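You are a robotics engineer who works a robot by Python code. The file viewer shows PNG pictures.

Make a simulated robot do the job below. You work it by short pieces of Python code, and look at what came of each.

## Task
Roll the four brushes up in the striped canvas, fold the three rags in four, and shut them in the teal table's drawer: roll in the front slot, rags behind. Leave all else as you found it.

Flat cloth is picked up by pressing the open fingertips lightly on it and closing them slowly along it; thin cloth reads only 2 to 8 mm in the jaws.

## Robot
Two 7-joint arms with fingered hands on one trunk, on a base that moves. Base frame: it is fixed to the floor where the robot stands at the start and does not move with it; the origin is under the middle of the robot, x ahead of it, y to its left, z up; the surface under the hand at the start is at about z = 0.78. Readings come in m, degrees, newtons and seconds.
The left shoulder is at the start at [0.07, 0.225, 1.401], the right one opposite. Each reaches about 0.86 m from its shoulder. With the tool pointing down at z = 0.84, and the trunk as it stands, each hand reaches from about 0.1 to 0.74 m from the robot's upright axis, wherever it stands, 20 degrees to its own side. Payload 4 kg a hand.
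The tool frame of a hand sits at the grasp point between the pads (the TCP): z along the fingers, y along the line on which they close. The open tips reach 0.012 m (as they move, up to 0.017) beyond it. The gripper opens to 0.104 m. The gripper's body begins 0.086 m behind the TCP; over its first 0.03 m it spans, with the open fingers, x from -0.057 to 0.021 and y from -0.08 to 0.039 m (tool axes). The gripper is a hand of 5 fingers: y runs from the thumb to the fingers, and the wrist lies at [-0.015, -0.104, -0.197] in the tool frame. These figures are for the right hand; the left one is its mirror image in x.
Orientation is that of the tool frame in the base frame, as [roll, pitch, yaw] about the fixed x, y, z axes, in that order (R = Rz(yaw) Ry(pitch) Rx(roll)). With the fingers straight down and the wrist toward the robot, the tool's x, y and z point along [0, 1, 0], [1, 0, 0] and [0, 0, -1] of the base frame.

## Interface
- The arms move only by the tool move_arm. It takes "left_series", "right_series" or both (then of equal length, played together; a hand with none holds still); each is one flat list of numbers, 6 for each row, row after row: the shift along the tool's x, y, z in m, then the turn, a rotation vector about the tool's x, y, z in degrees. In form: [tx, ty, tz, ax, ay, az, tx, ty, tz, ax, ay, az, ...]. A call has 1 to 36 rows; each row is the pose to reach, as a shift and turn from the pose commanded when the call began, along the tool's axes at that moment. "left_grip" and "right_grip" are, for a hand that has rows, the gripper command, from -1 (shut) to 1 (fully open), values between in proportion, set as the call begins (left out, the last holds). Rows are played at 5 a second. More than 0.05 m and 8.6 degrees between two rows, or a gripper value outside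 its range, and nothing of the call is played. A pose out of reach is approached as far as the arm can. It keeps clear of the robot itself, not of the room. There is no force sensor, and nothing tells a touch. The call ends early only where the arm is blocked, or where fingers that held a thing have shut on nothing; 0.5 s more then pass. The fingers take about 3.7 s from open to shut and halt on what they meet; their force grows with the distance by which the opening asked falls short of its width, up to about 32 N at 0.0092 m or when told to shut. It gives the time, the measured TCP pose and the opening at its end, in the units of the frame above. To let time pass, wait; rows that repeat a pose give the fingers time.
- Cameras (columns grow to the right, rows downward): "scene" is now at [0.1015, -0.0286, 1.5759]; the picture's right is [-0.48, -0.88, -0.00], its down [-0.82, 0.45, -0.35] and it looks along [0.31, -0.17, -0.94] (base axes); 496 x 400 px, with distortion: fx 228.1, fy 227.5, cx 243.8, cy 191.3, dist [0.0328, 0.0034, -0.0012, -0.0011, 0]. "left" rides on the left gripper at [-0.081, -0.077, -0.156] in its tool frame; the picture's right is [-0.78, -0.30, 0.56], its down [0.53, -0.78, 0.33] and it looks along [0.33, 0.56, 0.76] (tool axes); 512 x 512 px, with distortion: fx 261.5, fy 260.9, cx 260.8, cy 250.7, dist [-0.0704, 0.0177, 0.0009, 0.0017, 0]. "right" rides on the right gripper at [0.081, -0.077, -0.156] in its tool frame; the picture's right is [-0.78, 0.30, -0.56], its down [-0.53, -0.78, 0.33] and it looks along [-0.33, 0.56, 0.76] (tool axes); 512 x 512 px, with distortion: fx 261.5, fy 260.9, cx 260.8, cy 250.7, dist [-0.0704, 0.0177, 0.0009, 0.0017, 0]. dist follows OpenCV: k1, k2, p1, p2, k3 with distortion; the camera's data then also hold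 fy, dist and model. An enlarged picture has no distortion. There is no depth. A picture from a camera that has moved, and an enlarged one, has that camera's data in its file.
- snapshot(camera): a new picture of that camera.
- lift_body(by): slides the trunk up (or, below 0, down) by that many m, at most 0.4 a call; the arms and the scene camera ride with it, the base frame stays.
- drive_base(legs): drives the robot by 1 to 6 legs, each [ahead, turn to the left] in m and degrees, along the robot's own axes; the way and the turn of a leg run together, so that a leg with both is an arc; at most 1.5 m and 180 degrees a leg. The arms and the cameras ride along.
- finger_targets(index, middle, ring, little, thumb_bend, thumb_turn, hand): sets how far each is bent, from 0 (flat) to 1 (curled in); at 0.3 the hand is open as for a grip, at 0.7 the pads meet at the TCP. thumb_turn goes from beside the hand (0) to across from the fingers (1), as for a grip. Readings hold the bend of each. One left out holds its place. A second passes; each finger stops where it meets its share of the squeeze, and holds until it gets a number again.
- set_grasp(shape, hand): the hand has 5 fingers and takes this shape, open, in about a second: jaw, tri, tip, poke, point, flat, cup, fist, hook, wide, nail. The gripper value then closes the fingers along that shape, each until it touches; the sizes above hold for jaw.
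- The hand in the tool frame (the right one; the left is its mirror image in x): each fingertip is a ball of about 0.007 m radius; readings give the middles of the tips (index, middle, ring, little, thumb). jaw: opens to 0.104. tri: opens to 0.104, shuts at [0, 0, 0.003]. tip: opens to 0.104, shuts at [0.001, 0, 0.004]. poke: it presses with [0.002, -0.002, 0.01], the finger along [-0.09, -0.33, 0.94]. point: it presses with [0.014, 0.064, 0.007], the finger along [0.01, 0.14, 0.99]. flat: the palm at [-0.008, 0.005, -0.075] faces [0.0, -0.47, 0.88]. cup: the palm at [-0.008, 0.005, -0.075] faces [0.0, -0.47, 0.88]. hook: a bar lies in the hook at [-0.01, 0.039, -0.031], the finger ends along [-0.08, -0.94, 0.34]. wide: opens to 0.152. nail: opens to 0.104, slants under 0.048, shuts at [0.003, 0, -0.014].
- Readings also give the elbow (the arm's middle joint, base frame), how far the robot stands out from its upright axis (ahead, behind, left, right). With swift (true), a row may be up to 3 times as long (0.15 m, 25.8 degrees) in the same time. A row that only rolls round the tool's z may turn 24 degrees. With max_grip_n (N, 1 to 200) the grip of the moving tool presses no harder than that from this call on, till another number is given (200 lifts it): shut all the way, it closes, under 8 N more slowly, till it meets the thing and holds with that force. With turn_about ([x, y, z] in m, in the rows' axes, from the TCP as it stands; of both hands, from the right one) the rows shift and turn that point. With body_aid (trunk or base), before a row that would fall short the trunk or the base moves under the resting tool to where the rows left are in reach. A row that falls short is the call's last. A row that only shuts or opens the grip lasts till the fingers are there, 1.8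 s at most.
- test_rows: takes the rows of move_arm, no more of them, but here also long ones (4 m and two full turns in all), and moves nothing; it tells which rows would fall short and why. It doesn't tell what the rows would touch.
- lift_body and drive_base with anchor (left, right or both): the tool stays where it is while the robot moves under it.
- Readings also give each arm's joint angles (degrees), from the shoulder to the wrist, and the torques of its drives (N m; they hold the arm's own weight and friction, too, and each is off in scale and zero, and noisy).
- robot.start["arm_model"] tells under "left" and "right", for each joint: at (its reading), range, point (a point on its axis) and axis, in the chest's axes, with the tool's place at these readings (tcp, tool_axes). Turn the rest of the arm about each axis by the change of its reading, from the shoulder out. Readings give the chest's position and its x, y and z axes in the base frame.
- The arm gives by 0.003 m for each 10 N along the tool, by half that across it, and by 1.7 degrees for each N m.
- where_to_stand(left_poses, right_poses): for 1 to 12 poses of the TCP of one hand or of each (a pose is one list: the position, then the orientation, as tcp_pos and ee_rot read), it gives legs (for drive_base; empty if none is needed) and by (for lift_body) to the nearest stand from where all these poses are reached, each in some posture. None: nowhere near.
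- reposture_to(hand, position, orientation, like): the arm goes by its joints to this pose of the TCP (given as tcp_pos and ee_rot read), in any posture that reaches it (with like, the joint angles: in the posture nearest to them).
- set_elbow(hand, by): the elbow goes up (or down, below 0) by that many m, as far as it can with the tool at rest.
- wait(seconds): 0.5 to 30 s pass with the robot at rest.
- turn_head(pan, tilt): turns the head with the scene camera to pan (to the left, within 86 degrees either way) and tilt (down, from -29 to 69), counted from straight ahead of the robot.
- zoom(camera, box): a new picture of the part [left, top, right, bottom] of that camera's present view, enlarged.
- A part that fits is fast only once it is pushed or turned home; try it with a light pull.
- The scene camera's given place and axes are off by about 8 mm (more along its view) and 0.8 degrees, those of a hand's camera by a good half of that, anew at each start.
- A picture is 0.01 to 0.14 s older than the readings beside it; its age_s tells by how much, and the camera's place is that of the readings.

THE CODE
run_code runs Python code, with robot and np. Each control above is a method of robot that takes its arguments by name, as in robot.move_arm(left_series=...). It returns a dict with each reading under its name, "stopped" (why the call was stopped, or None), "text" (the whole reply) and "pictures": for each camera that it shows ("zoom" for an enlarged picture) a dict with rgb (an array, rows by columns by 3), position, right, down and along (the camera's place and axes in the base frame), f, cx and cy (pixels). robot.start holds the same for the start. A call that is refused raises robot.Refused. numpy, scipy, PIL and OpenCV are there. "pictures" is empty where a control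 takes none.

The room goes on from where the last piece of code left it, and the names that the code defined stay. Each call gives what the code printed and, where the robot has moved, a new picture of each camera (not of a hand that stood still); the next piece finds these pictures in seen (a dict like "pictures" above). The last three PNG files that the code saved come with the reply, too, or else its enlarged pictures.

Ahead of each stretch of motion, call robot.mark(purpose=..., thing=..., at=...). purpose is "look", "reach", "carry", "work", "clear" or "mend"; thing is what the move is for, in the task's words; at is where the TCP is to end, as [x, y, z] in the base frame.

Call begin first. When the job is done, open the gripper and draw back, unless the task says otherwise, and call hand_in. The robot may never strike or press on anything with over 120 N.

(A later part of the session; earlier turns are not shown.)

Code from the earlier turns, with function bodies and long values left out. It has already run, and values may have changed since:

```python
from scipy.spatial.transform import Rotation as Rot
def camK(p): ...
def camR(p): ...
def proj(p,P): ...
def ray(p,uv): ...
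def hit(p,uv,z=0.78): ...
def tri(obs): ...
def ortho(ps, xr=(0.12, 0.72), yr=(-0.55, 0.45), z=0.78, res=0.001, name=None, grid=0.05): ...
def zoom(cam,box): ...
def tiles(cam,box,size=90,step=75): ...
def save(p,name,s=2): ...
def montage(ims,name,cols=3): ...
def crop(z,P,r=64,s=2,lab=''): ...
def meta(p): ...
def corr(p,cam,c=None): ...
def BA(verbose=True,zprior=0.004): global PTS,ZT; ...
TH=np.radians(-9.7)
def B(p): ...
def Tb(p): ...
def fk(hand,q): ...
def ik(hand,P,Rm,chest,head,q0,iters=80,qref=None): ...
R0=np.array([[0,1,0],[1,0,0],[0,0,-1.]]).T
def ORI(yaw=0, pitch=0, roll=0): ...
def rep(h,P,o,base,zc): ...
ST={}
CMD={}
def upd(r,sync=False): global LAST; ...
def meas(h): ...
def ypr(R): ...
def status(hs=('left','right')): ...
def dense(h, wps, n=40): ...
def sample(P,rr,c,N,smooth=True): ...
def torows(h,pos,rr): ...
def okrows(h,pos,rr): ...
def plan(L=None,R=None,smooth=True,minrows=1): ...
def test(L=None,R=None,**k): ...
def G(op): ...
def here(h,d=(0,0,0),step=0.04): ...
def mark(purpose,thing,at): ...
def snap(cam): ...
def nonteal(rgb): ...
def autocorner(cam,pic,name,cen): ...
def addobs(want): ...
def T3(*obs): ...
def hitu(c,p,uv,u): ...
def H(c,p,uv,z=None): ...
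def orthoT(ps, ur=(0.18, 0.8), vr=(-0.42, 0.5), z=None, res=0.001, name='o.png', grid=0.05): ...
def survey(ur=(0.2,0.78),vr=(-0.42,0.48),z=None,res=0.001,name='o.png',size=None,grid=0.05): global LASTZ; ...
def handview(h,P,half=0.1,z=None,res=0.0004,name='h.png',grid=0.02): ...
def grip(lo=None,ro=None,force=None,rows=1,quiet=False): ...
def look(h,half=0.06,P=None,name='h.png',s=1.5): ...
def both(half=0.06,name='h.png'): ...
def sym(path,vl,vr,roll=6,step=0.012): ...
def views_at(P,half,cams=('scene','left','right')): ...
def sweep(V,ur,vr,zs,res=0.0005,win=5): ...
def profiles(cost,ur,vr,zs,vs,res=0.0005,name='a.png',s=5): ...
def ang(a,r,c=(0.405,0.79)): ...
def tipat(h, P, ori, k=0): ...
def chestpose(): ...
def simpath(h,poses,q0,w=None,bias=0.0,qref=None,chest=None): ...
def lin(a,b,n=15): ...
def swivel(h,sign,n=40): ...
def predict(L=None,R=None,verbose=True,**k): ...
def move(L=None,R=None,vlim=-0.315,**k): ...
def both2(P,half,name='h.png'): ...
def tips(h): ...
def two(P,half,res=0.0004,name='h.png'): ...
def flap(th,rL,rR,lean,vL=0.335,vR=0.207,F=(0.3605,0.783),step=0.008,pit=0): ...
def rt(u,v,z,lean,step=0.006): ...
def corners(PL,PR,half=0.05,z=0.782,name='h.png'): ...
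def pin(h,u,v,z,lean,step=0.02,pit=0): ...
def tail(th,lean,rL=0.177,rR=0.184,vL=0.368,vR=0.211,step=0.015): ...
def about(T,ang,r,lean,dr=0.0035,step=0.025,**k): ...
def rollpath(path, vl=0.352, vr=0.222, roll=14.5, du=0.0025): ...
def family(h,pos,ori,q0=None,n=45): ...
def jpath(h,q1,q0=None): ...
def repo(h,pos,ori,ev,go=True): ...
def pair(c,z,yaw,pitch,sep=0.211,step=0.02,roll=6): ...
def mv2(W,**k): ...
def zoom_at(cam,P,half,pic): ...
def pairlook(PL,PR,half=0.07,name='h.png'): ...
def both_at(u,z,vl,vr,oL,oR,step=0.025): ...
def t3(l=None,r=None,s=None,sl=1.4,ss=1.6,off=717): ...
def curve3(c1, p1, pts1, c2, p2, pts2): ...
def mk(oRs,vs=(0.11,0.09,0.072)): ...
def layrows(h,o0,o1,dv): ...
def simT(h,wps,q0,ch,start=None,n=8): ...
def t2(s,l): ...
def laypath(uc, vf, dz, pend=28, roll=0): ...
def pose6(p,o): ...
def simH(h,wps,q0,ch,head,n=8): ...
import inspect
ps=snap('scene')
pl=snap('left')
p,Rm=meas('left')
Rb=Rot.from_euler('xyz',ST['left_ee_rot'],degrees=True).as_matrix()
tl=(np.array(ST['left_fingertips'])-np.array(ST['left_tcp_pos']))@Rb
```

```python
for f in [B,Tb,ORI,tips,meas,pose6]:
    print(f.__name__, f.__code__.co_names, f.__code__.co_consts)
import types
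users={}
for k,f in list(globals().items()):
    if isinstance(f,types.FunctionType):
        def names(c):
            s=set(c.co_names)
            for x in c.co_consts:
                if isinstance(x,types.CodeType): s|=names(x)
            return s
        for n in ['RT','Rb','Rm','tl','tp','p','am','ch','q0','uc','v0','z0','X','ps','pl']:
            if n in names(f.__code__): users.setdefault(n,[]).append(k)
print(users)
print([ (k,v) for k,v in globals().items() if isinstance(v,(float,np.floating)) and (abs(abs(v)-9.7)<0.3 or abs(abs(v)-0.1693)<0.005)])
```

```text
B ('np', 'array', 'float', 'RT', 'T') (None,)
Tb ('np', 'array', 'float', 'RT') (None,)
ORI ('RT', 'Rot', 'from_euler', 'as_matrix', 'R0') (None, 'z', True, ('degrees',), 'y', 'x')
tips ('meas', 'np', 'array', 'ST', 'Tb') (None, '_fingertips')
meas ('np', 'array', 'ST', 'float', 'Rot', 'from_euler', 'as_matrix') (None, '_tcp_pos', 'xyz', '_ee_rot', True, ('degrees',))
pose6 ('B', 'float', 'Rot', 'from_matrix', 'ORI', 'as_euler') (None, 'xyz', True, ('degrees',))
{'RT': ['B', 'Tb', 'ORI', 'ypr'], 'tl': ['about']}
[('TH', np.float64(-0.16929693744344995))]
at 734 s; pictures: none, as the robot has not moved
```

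```python
RT=Rot.from_euler('z',TH).as_matrix()
status()
print(tips('left'))
print(R0, CMD)
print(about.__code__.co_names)
```

```text
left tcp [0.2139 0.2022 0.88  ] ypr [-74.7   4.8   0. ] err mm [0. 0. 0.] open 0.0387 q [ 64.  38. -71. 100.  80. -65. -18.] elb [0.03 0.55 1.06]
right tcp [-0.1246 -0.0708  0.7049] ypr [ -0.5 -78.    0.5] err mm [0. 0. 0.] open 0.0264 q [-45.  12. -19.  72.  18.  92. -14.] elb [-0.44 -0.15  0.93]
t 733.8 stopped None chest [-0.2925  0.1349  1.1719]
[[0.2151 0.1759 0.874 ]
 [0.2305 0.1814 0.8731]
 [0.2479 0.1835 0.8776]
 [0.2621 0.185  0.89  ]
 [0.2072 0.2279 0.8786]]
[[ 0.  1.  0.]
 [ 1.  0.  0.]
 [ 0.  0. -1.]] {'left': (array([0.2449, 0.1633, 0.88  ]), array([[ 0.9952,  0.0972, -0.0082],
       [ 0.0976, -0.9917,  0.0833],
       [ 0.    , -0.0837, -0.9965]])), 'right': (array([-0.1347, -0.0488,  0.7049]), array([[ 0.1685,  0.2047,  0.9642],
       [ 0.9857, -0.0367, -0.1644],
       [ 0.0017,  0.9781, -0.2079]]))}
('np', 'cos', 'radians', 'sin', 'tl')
at 734 s; pictures: none, as the robot has not moved
```

```python
mark('reach','orange rag',[0.302,0.323,0.791])
W=[([0.27,0.285,0.86],(-85,3,0),0.04),([0.300,0.320,0.825],(-90,2,0),0.025),([0.302,0.323,0.803],(-90,2,0),0.012),([0.302,0.323,0.791],(-90,2,0),0.006)]
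move(L=W,lo=0.048)
print(tips('left'))
both2([0.30,0.325,0.79],0.08,name='a.png')
```

```text
left tcp [0.3023 0.3228 0.793 ] ypr [-90.    1.9   0.1] err mm [ 0.3 -0.2  2. ] open 0.0471 q [ 59.  34. -65.  61.  98. -72. -74.] elb [0.03 0.53 1.03]
t 735.9 stopped None chest [-0.2931  0.1352  1.172 ]
[[0.2959 0.2918 0.7885]
 [0.3134 0.2916 0.7884]
 [0.3301 0.2913 0.7919]
 [0.3455 0.2897 0.8048]
 [0.3027 0.3543 0.7912]]
at 736 s; pictures: scene, left, a.png
```

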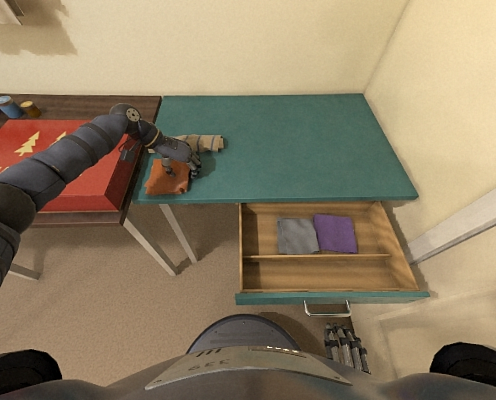

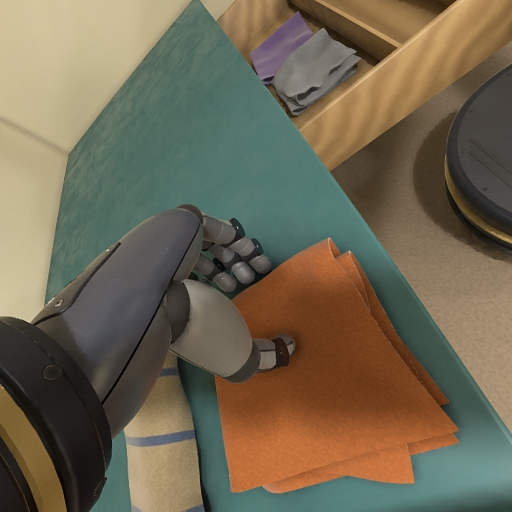

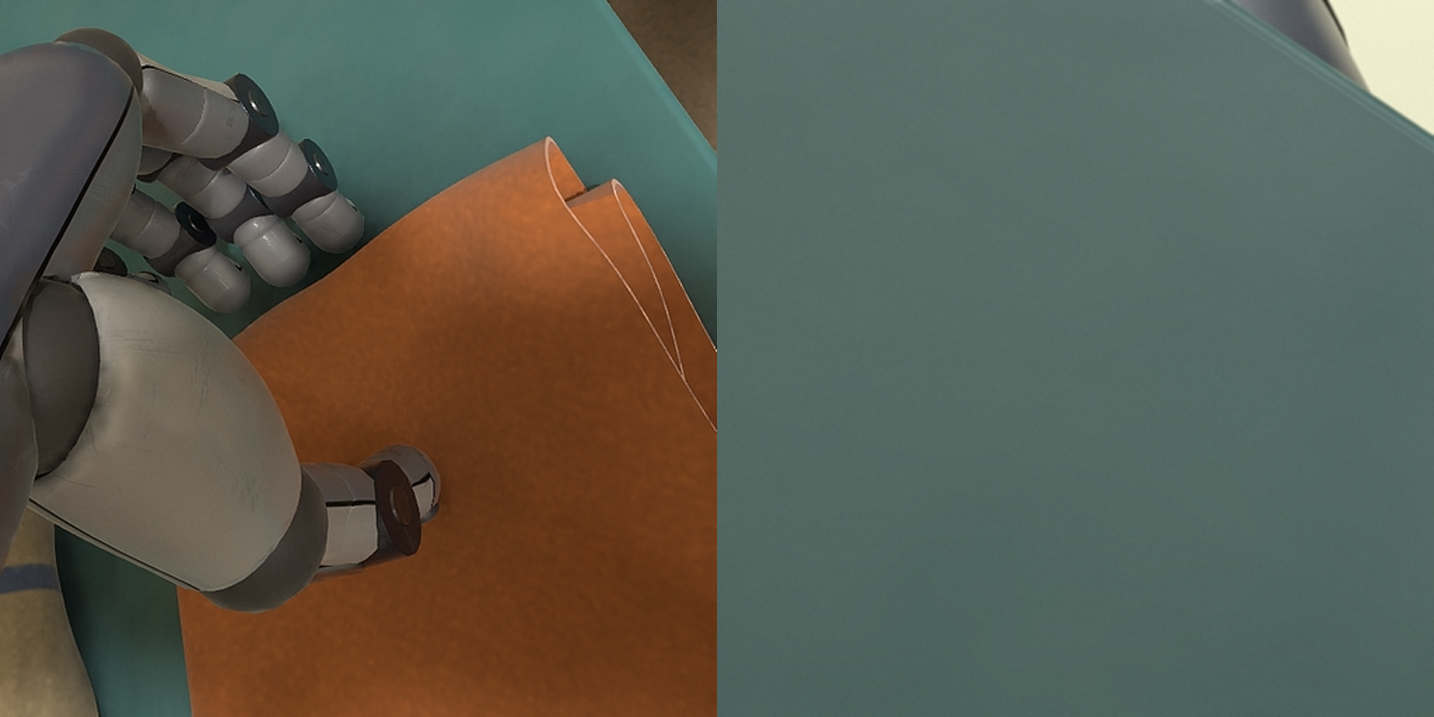

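```python
mark('work','orange rag',[0.302,0.345,0.791])
n=8
W=[([0.302,0.323+0.022*(i+1)/n,0.791],(-90,2+6*(i+1)/n,0),0.01) for i in range(n)]
move(L=W,lo=0.0,force=12)
print(tips('left'))
look('left',0.08,P=[0.30,0.345,0.80],name='a.png')
```

```text
left tcp [0.3027 0.3417 0.7951] ypr [-90.1   7.6   0.2] err mm [ 0.7 -3.3  4.1] open 0.0236 q [ 62.  35. -69.  62.  96. -72. -71.] elb [0.03 0.53 1.05]
t 737.2 stopped None chest [-0.2935  0.1346  1.1712]
[[0.2969 0.3207 0.7886]
 [0.3147 0.3258 0.7884]
 [0.3307 0.3275 0.7923]
 [0.3458 0.3252 0.8045]
 [0.3027 0.3606 0.7945]]
at 739 s; pictures: scene, left, a.png
```

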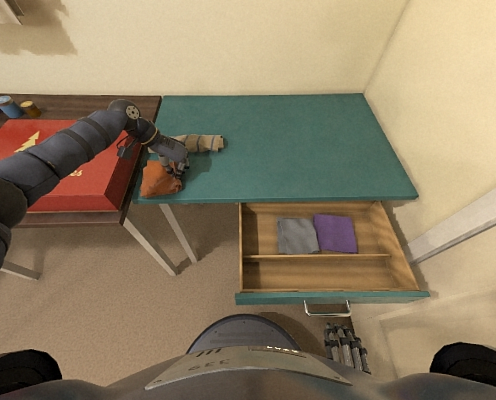

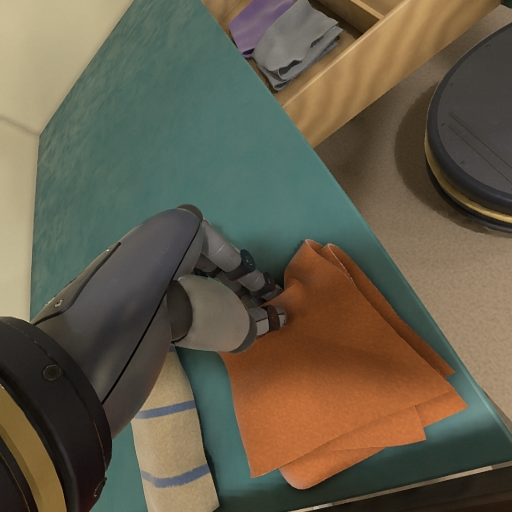

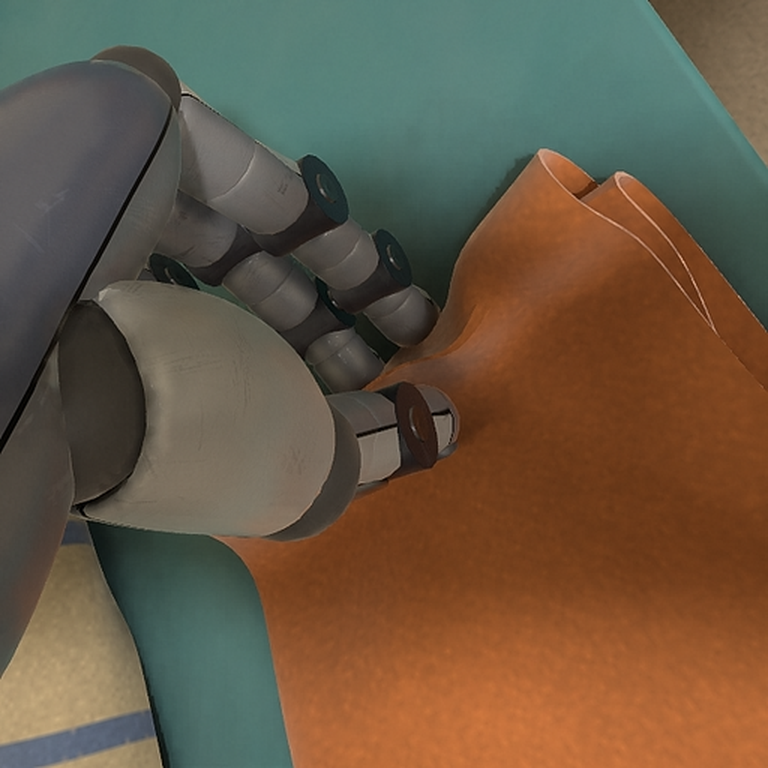

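```python
r=robot.snapshot(camera='left')
print({k:v for k,v in r.items() if k.startswith('left')})
look('left',0.08,P=[0.30,0.345,0.80],name='a.png')
look('scene',0.1,P=[0.30,0.37,0.80],name='b.png')
```

```text
{}
at 739 s; pictures: a.png, b.png
```

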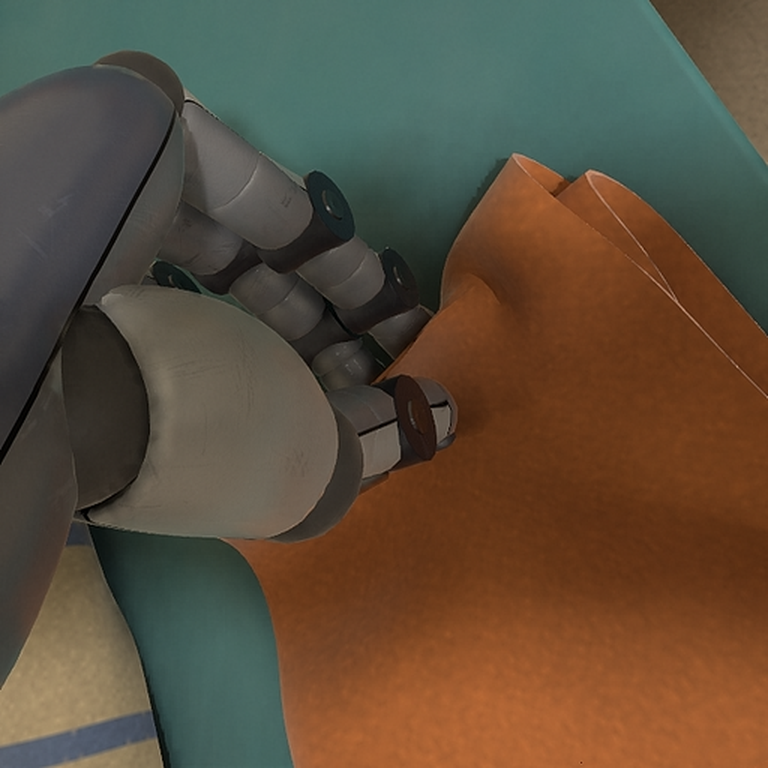

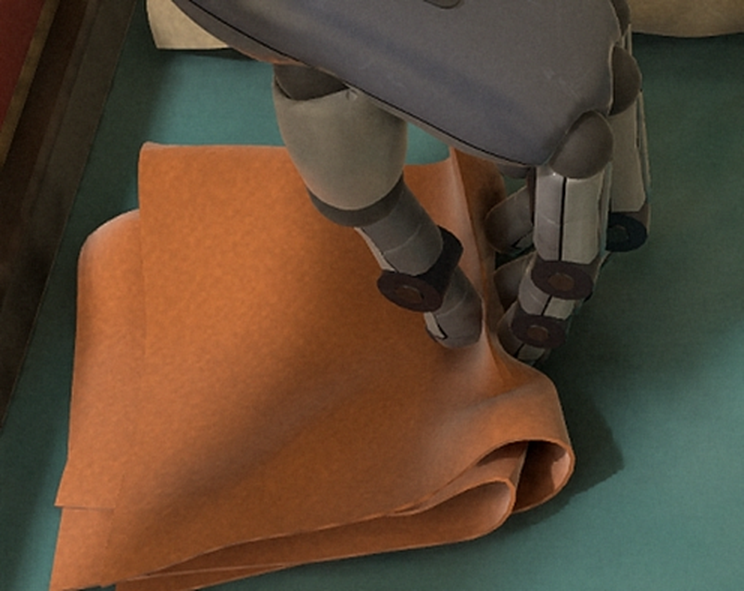

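```python
ps=snap('scene'); pl=snap('left')
orthoT([('left',pl)],(0.2,0.42),(0.28,0.50),0.786,0.0003,'a.png',0.02)
look('left',0.09,P=[0.30,0.44,0.785],name='b.png')
```

```text
at 739 s; pictures: a.png, b.png
```

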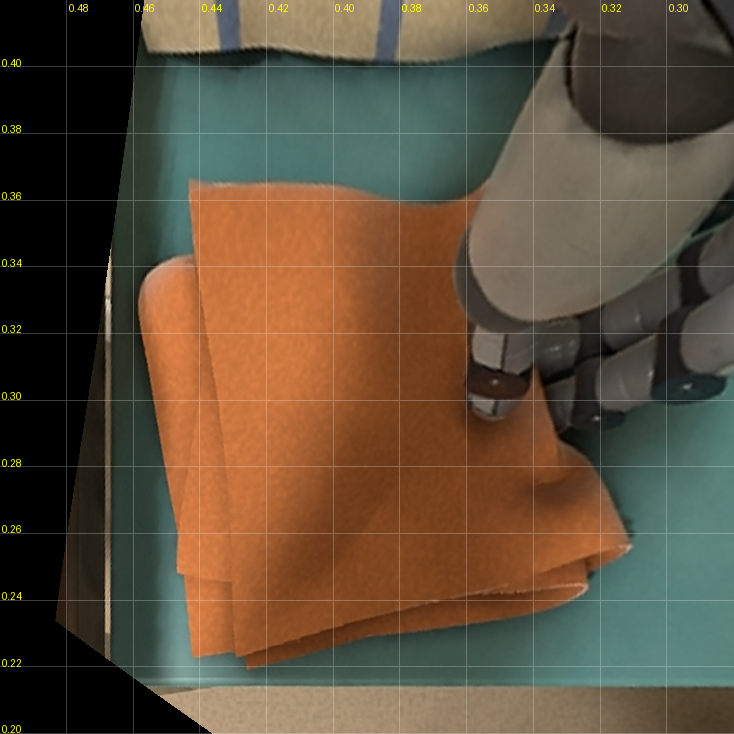

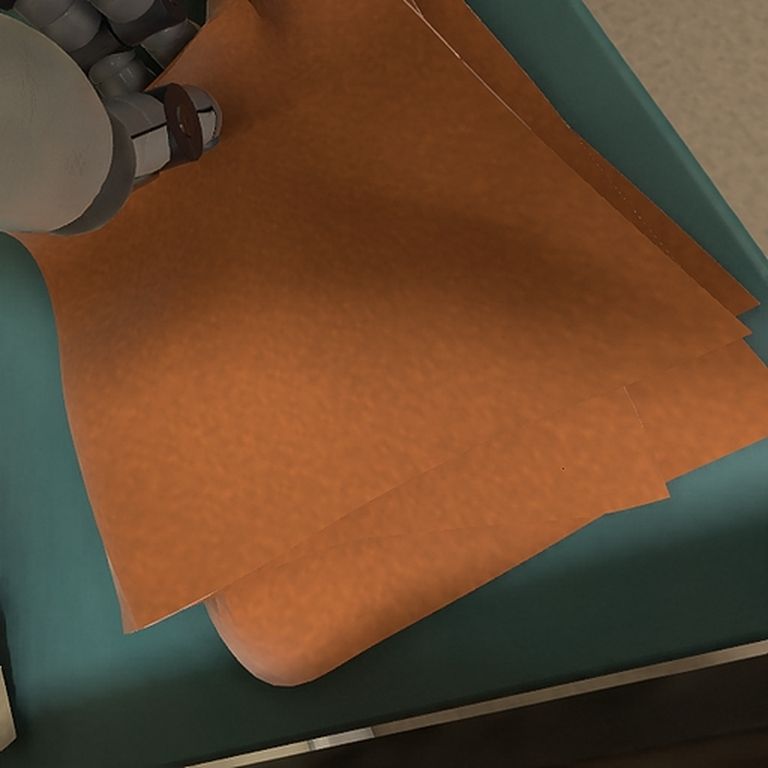

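```python
mark('carry','orange rag',[0.29,0.33,0.925])
W=[([0.302,0.349,0.81],(-90,7,0),0.01),([0.302,0.355,0.86],(-90,4,0),0.025),([0.296,0.345,0.905],(-90,1,0),0.025),([0.285,0.325,0.925],(-90,0,0),0.02)]
move(L=W)
look('left',0.12,P=[0.285,0.33,0.87],name='a.png')
look('scene',0.12,P=[0.285,0.33,0.87],name='b.png')
```

```text
left tcp [0.2852 0.3253 0.9248] ypr [-90.2   0.2  -0.1] err mm [ 0.2  0.3 -0.2] open 0.0 q [ 69.  42. -63.  76. 104. -80. -61.] elb [0.02 0.56 1.09]
t 741.3 stopped None chest [-0.2925  0.1355  1.1719]
at 742 s; pictures: scene, left, a.png, b.png
```

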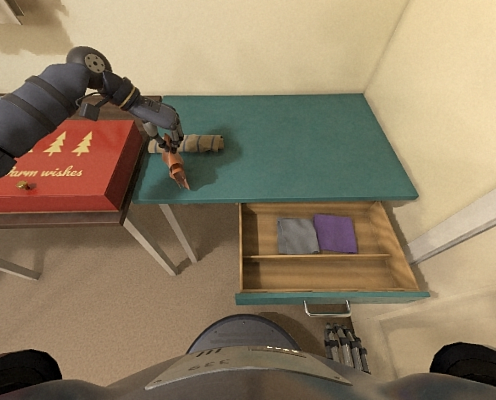

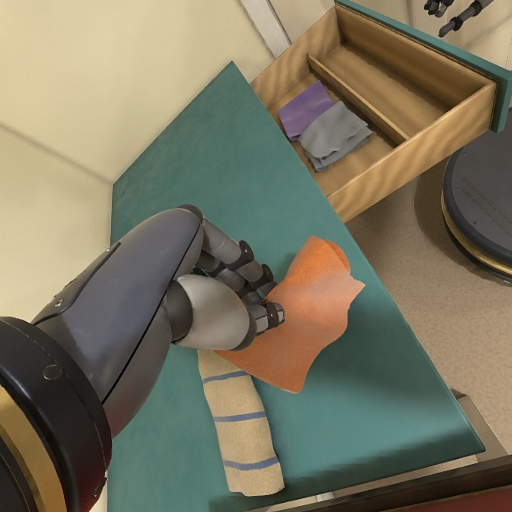

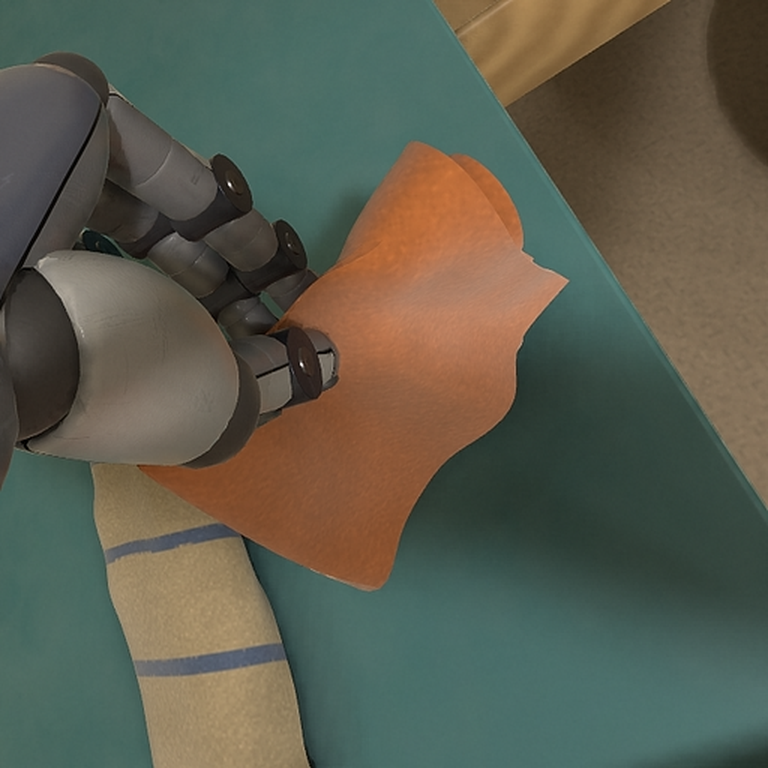

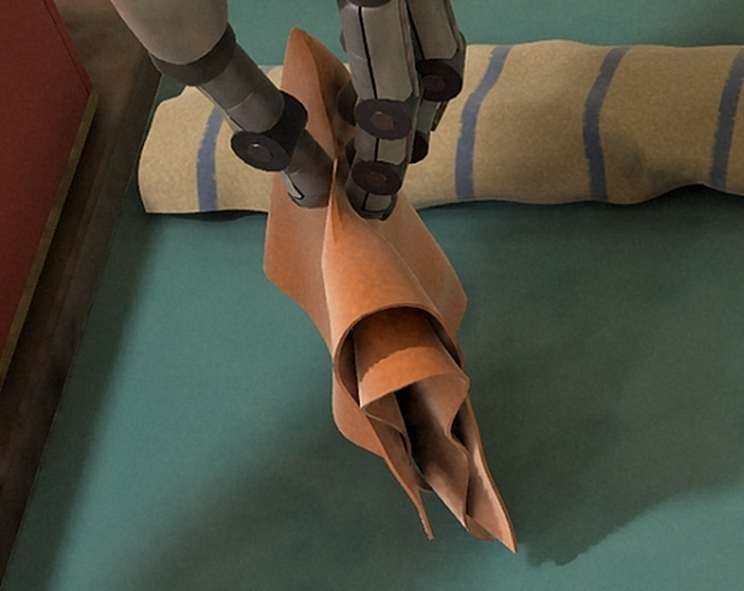

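```python
za=look('left',0.12,P=[0.285,0.33,0.87],name='a.png',s=1.5)
zb=look('scene',0.12,P=[0.285,0.33,0.87],name='b.png',s=1.5)
print(type(za), za['rgb'].shape if isinstance(za,dict) else za, zb['rgb'].shape if isinstance(zb,dict) else None)
def t3(a,b): 
    return T3(('left',za,np.array(a)/1.5),('scene',zb,np.array(b)/1.5))
print('near low corner top layer',t3((568,281),(430,538)))
print('far low corner top layer',t3((382,588),(265,272)))
print('far fold end',t3((140,466),(297,28)))
print('near fold end',t3((412,143),(395,308)))
```

```text
<class 'dict'> (512, 512, 3) (394, 496, 3)
near low corner top layer (array([0.2261, 0.3153, 0.8213]), [0.0014, 0.0014])
far low corner top layer (array([0.3263, 0.3809, 0.837 ]), [0.0011, 0.0011])
far fold end (array([0.3305, 0.3427, 0.937 ]), [0.0011, 0.0011])
near fold end (array([0.2309, 0.3005, 0.9256]), [0.0009, 0.0009])
at 742 s; pictures: a.png, b.png
```

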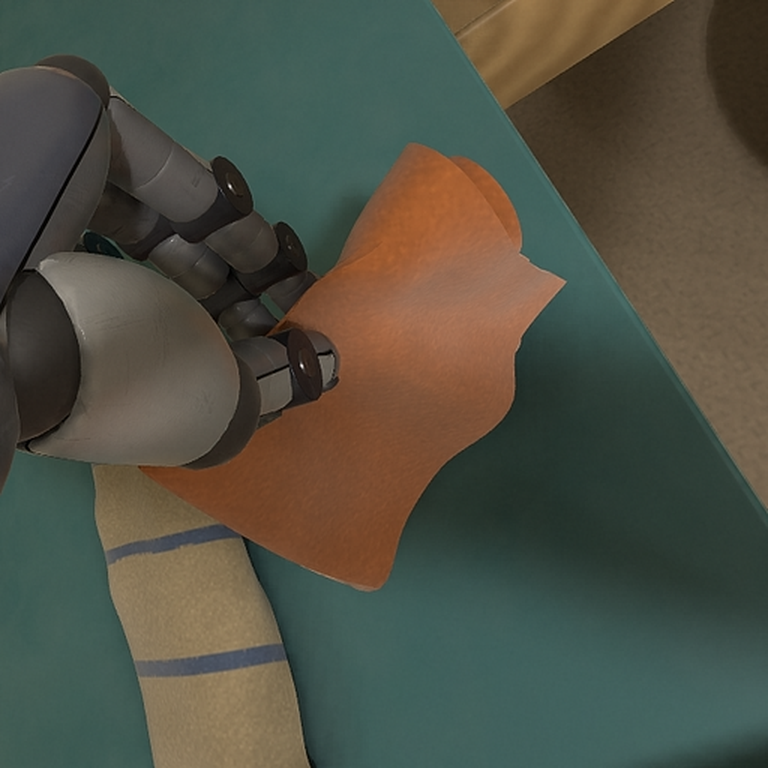

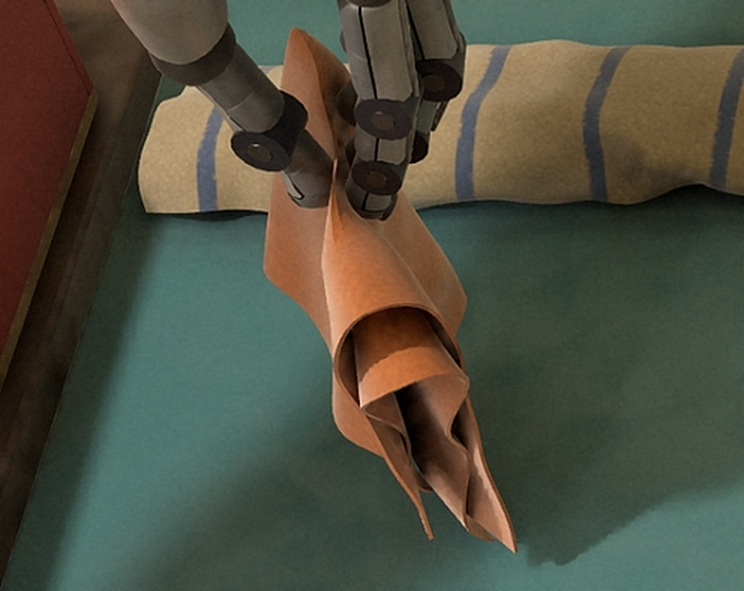

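```python
uc=0.148
C=[([0.21,0.23,0.922],(-92,0,1),0.03),([0.158,0.16,0.902],(-94,0,3),0.025),([uc,0.128,0.862],(-95,0,4),0.018)]
A=[([uc,0.120,0.825],(-95,0,4),0.02),([uc,0.112,0.80],(-95,2,4),0.026),([uc,0.080,0.772],(-94,9,4),0.036),([uc,0.040,0.740],(-93,17,4),0.03),([uc,0.005,0.716],(-92,23,4),0.02),([uc,-0.016,0.704],(-92,26,4),0.012)]
test(L=C+A)
mark('carry','orange rag',[uc,-0.016,0.704])
move(L=C)
za=look('left',0.14,P=[uc,0.12,0.79],name='a.png')
zb=look('scene',0.14,P=[uc,0.10,0.78],name='b.png')
```

```text
rows 22 every row is in reach
left fingertips at the last pose, as now bent (base frame): [[0.137, -0.044, 0.696], [0.155, -0.044, 0.698], [0.171, -0.046, 0.705], [0.182, -0.056, 0.717], [0.145, -0.03, 0.705]]
left tcp [0.1481 0.1294 0.8627] ypr [-94.9  -0.2   3.8] err mm [0.1 1.4 0.7] open 0.0 q [ 60.  32. -73. 106.  80. -62. -29.] elb [0.03 0.52 1.03]
t 745.9 stopped None chest [-0.2926  0.1353  1.1715]
at 746 s; pictures: scene, left, a.png, b.png
```

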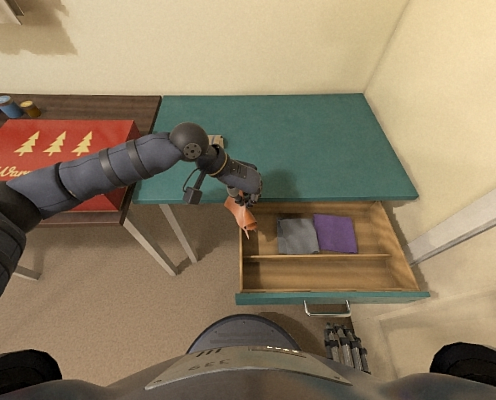

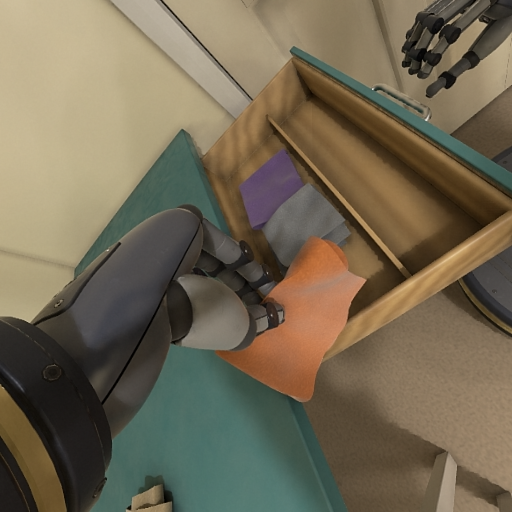

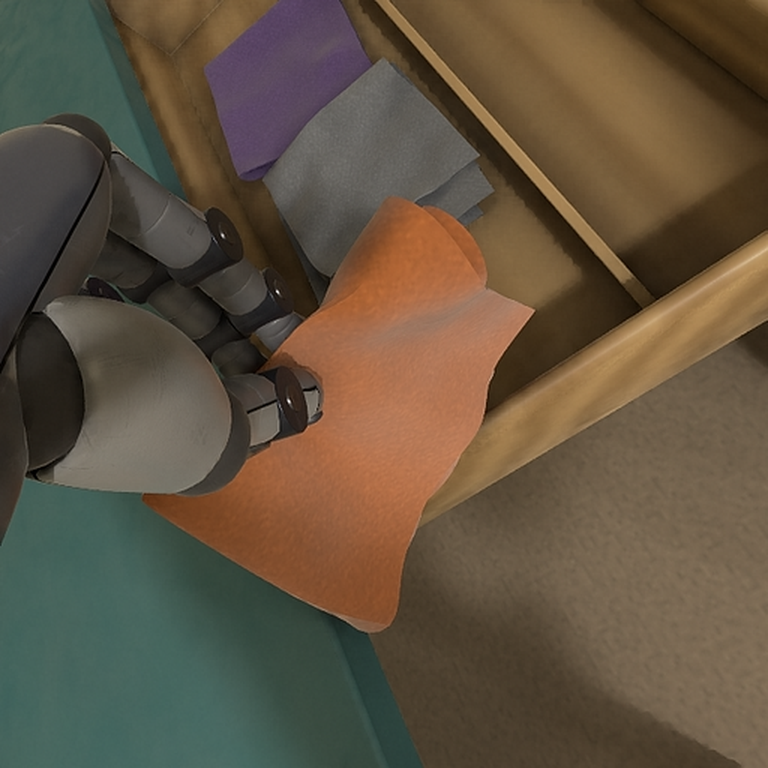

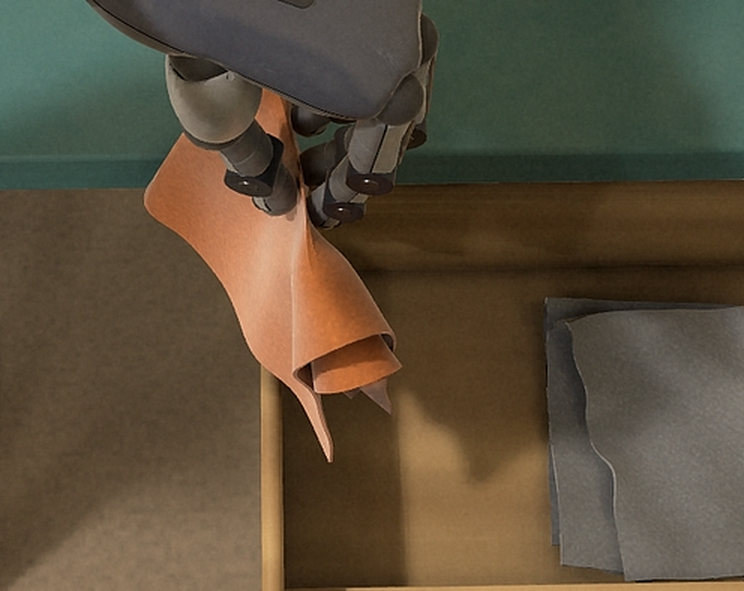

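```python
print('near low corner top layer',t3((534,310),(330,461)))
print('far low corner top layer',t3((385,630),(145,205)))
for z in [0.74,0.75,0.76,0.78,0.80]: print(z,np.round(H('scene',zb,np.array((390,413))/1.5,z),3))
zc=look('scene',0.08,P=[uc-0.01,0.12,0.80],name='a.png',s=2)
```

```text
near low corner top layer (array([0.0933, 0.1196, 0.7571]), [0.0012, 0.0012])
far low corner top layer (array([0.1986, 0.19  , 0.7708]), [0.0002, 0.0002])
0.74 [[0.121 0.094 0.74 ]]
0.75 [[0.117 0.095 0.75 ]]
0.76 [[0.112 0.096 0.76 ]]
0.78 [[0.103 0.097 0.78 ]]
0.8 [[0.093 0.098 0.8  ]]
at 746 s; pictures: a.png
```

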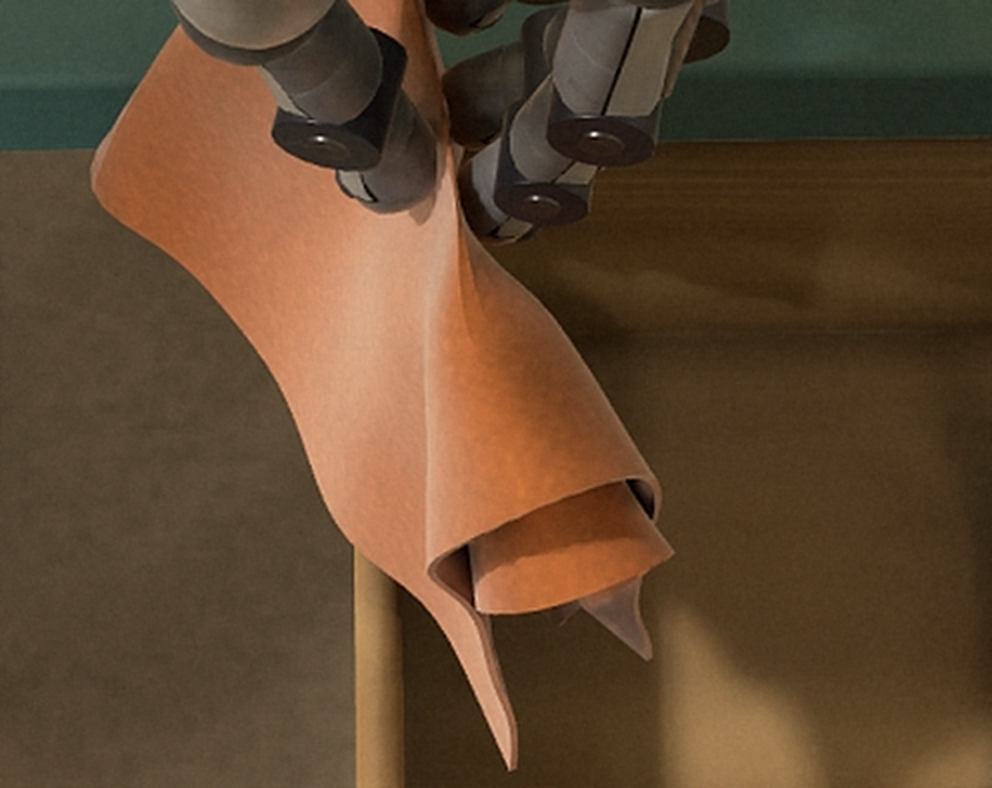

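```python
A=[([uc,0.160,0.872],(-95,0,4),0.018),([uc,0.192,0.862],(-95,0,4),0.018),([uc,0.192,0.836],(-95,3,4),0.015),([uc,0.150,0.815],(-95,8,4),0.025),([uc,0.105,0.790],(-94,14,4),0.027),([uc,0.065,0.756],(-93,20,4),0.027),([uc,0.030,0.724],(-92,24,4),0.024),([uc,-0.008,0.704],(-92,26,4),0.015)]
move(L=A)
za=look('left',0.12,P=[uc,0.05,0.68],name='a.png')
zb=look('scene',0.14,P=[uc,0.04,0.68],name='b.png')
```

```text
left tcp [ 0.1487 -0.0071  0.7046] ypr [-92.1  25.9   3.8] err mm [0.7 0.9 0.6] open 0.0 q [ 57.  -9. -90.  61.  60. -68. -21.] elb [0.05 0.29 1.  ]
t 750.0 stopped None chest [-0.2926  0.1353  1.1714]
at 750 s; pictures: scene, left, a.png, b.png
```

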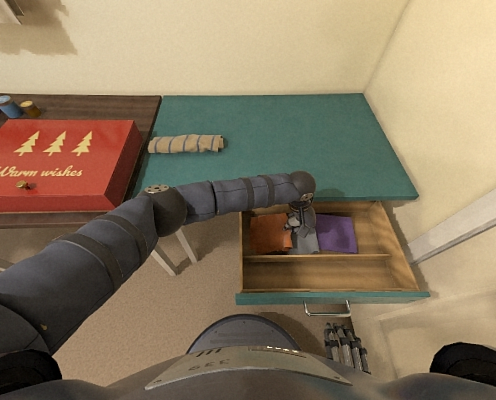

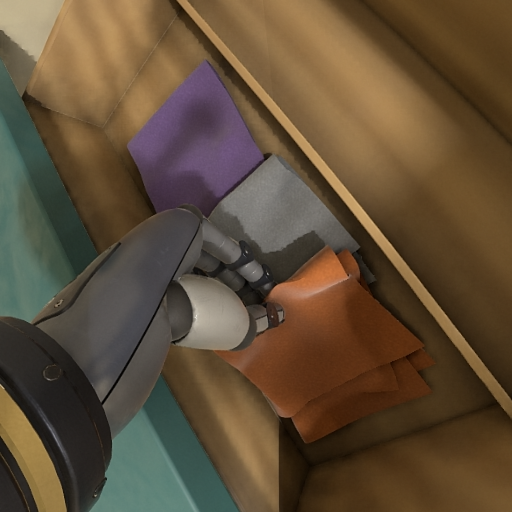

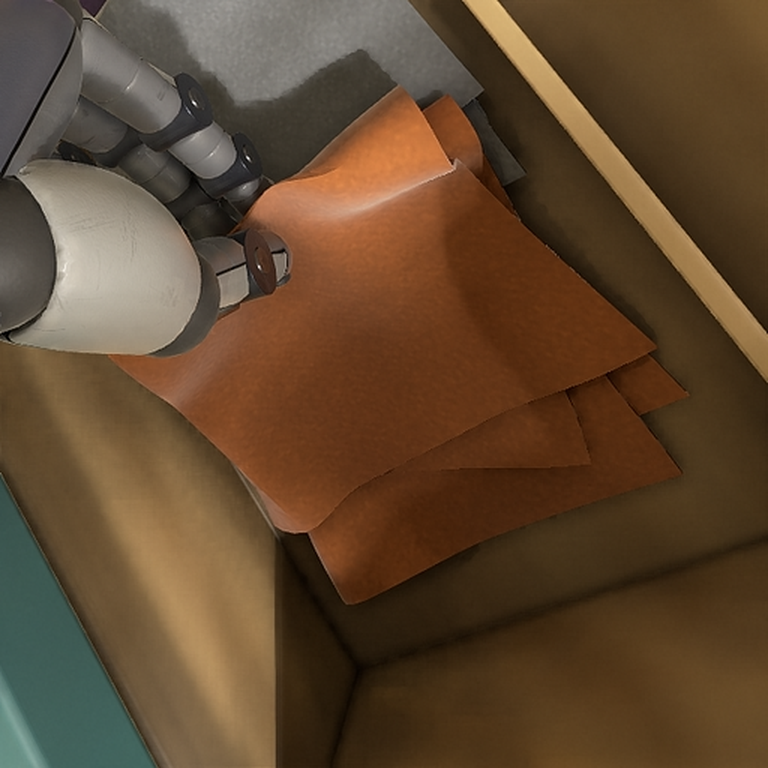

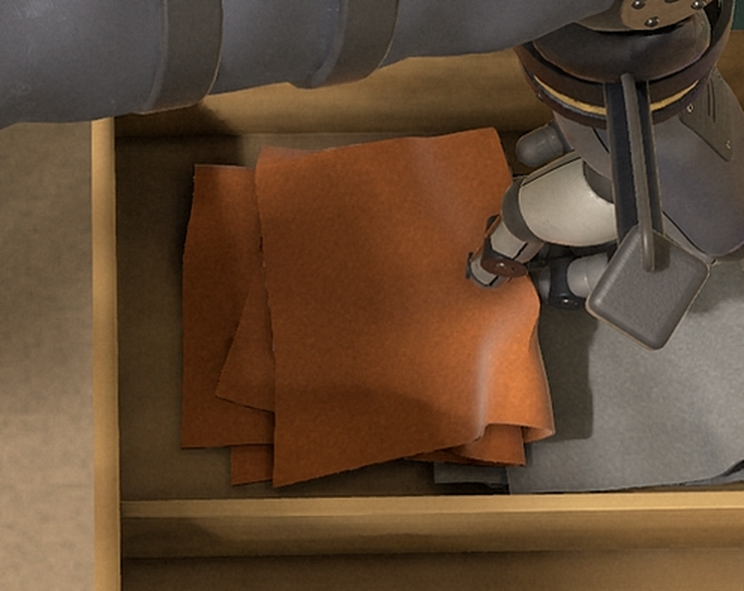

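```python
mark('clear','orange rag',[uc,-0.045,0.80])
v0=-0.008;z0=0.704
X=[([uc,v0-0.003,z0+0.001],(-92,26,4),0.005),([uc,v0-0.011,z0+0.004],(-92,23,4),0.005),([uc,v0-0.036,z0+0.011],(-92,12,4),0.01),([uc-0.002,v0-0.041,z0+0.032],(-92,8,4),0.02),([uc-0.005,v0-0.030,z0+0.095],(-90,5,3),0.033)]
move(L=X,lo=0.026)
ps=snap('scene'); pl=snap('left')
orthoT([('left',pl)],(0.03,0.26),(-0.26,0.16),0.677,0.0005,'a.png',0.02)
za=look('left',0.12,P=[uc,0.05,0.68],name='b.png')
zb=look('scene',0.14,P=[uc,0.04,0.68],name='c.png')
```

```text
left tcp [ 0.1438 -0.037   0.7996] ypr [-89.9   4.9   3. ] err mm [0.8 1.  0.6] open 0.0254 q [ 61.   2. -84.  82.  65. -58. -14.] elb [0.07 0.35 1.01]
t 752.2 stopped None chest [-0.2925  0.135   1.1715]
at 752 s; pictures: scene, left, a.png, b.png, c.png
```

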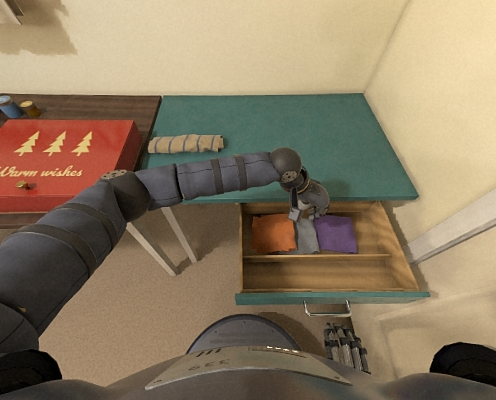

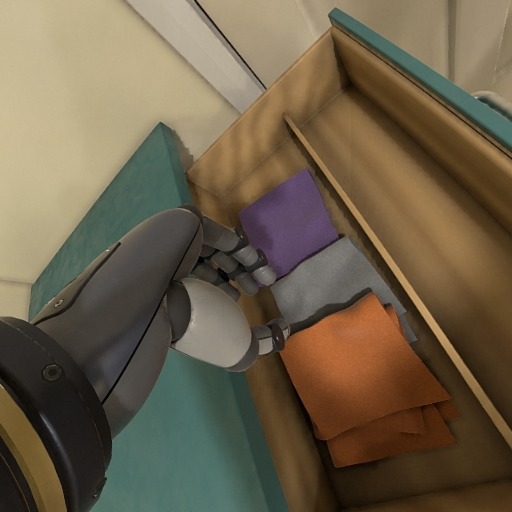

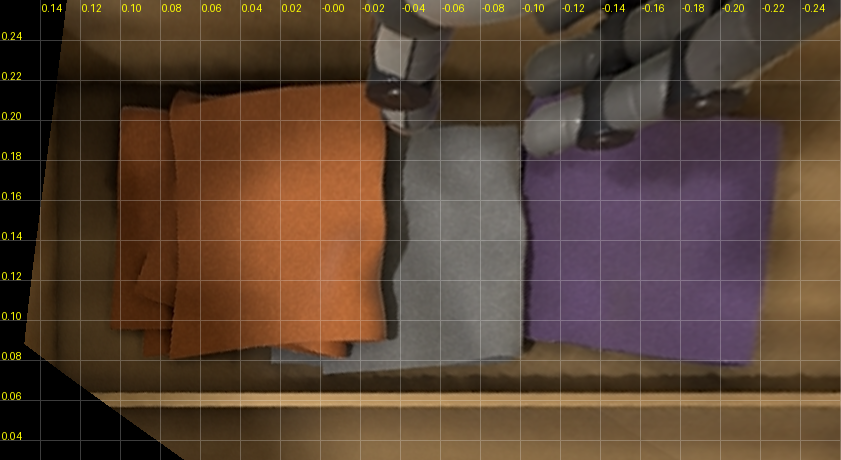

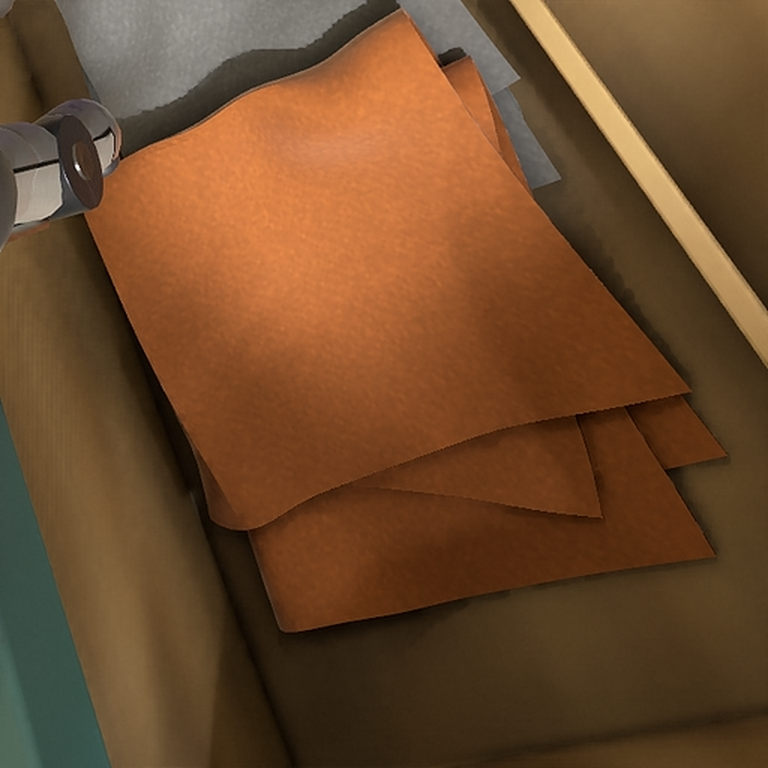

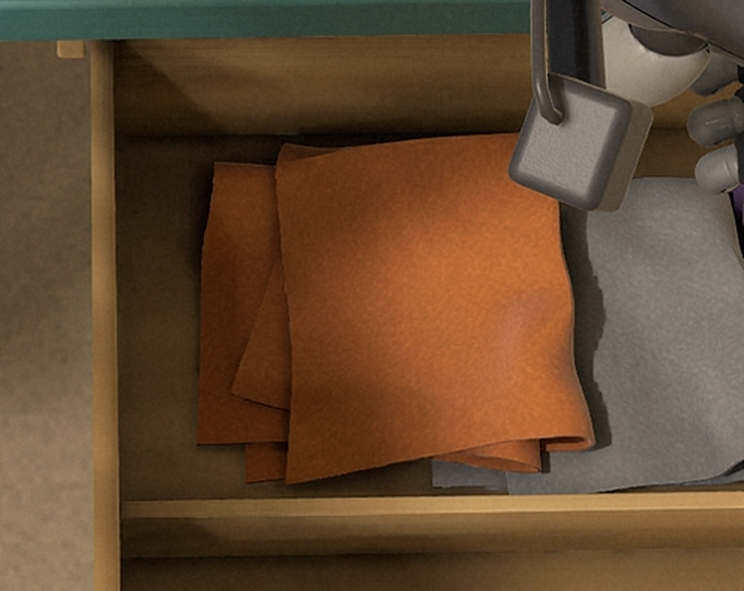

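```python
zr=look('scene',0.16,P=[0.445,0.325,0.795],name='a.png',s=2)
orthoT([('scene',zr)],(0.36,0.54),(0.16,0.50),0.795,0.00035,'b.png',0.02)
```

```text
at 752 s; pictures: a.png, b.png
```

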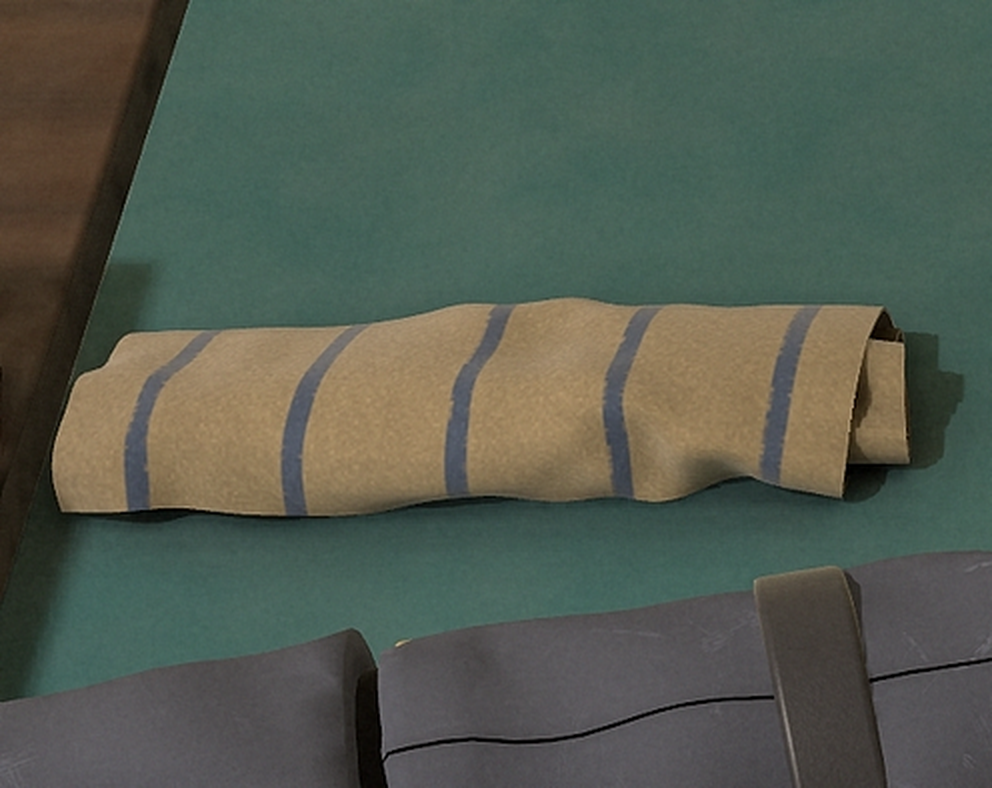

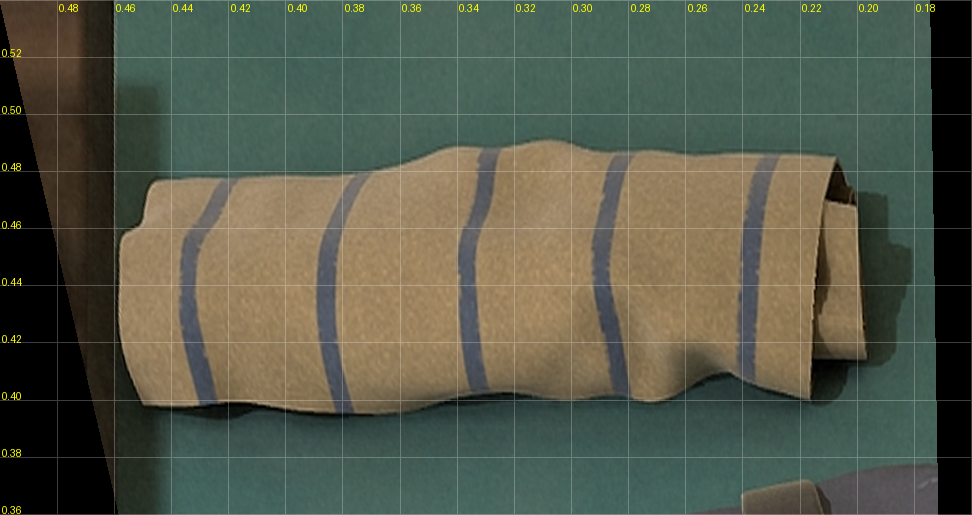

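```python
mark('reach','canvas roll',[0.443,0.325,0.80])
W=[([0.165,-0.01,0.84],(-80,3,2),0.04),([0.30,0.11,0.855],(-35,-5,0),0.045)]
move(L=W,lo=0.085)
za=look('left',0.06,P=[0.445,0.21,0.795],name='a.png',s=2)
zb=look('left',0.15,P=[0.445,0.31,0.795],name='b.png',s=2)
```

```text
left tcp [0.2998 0.1107 0.8558] ypr [-35.1  -5.1   0.2] err mm [-0.2  0.7  0.8] open 0.0865 q [ 59.  21. -70.  90.  40. -60.  32.] elb [0.05 0.46 1.02]
t 755.0 stopped None chest [-0.2926  0.1353  1.1728]
at 755 s; pictures: scene, left, a.png, b.png
```

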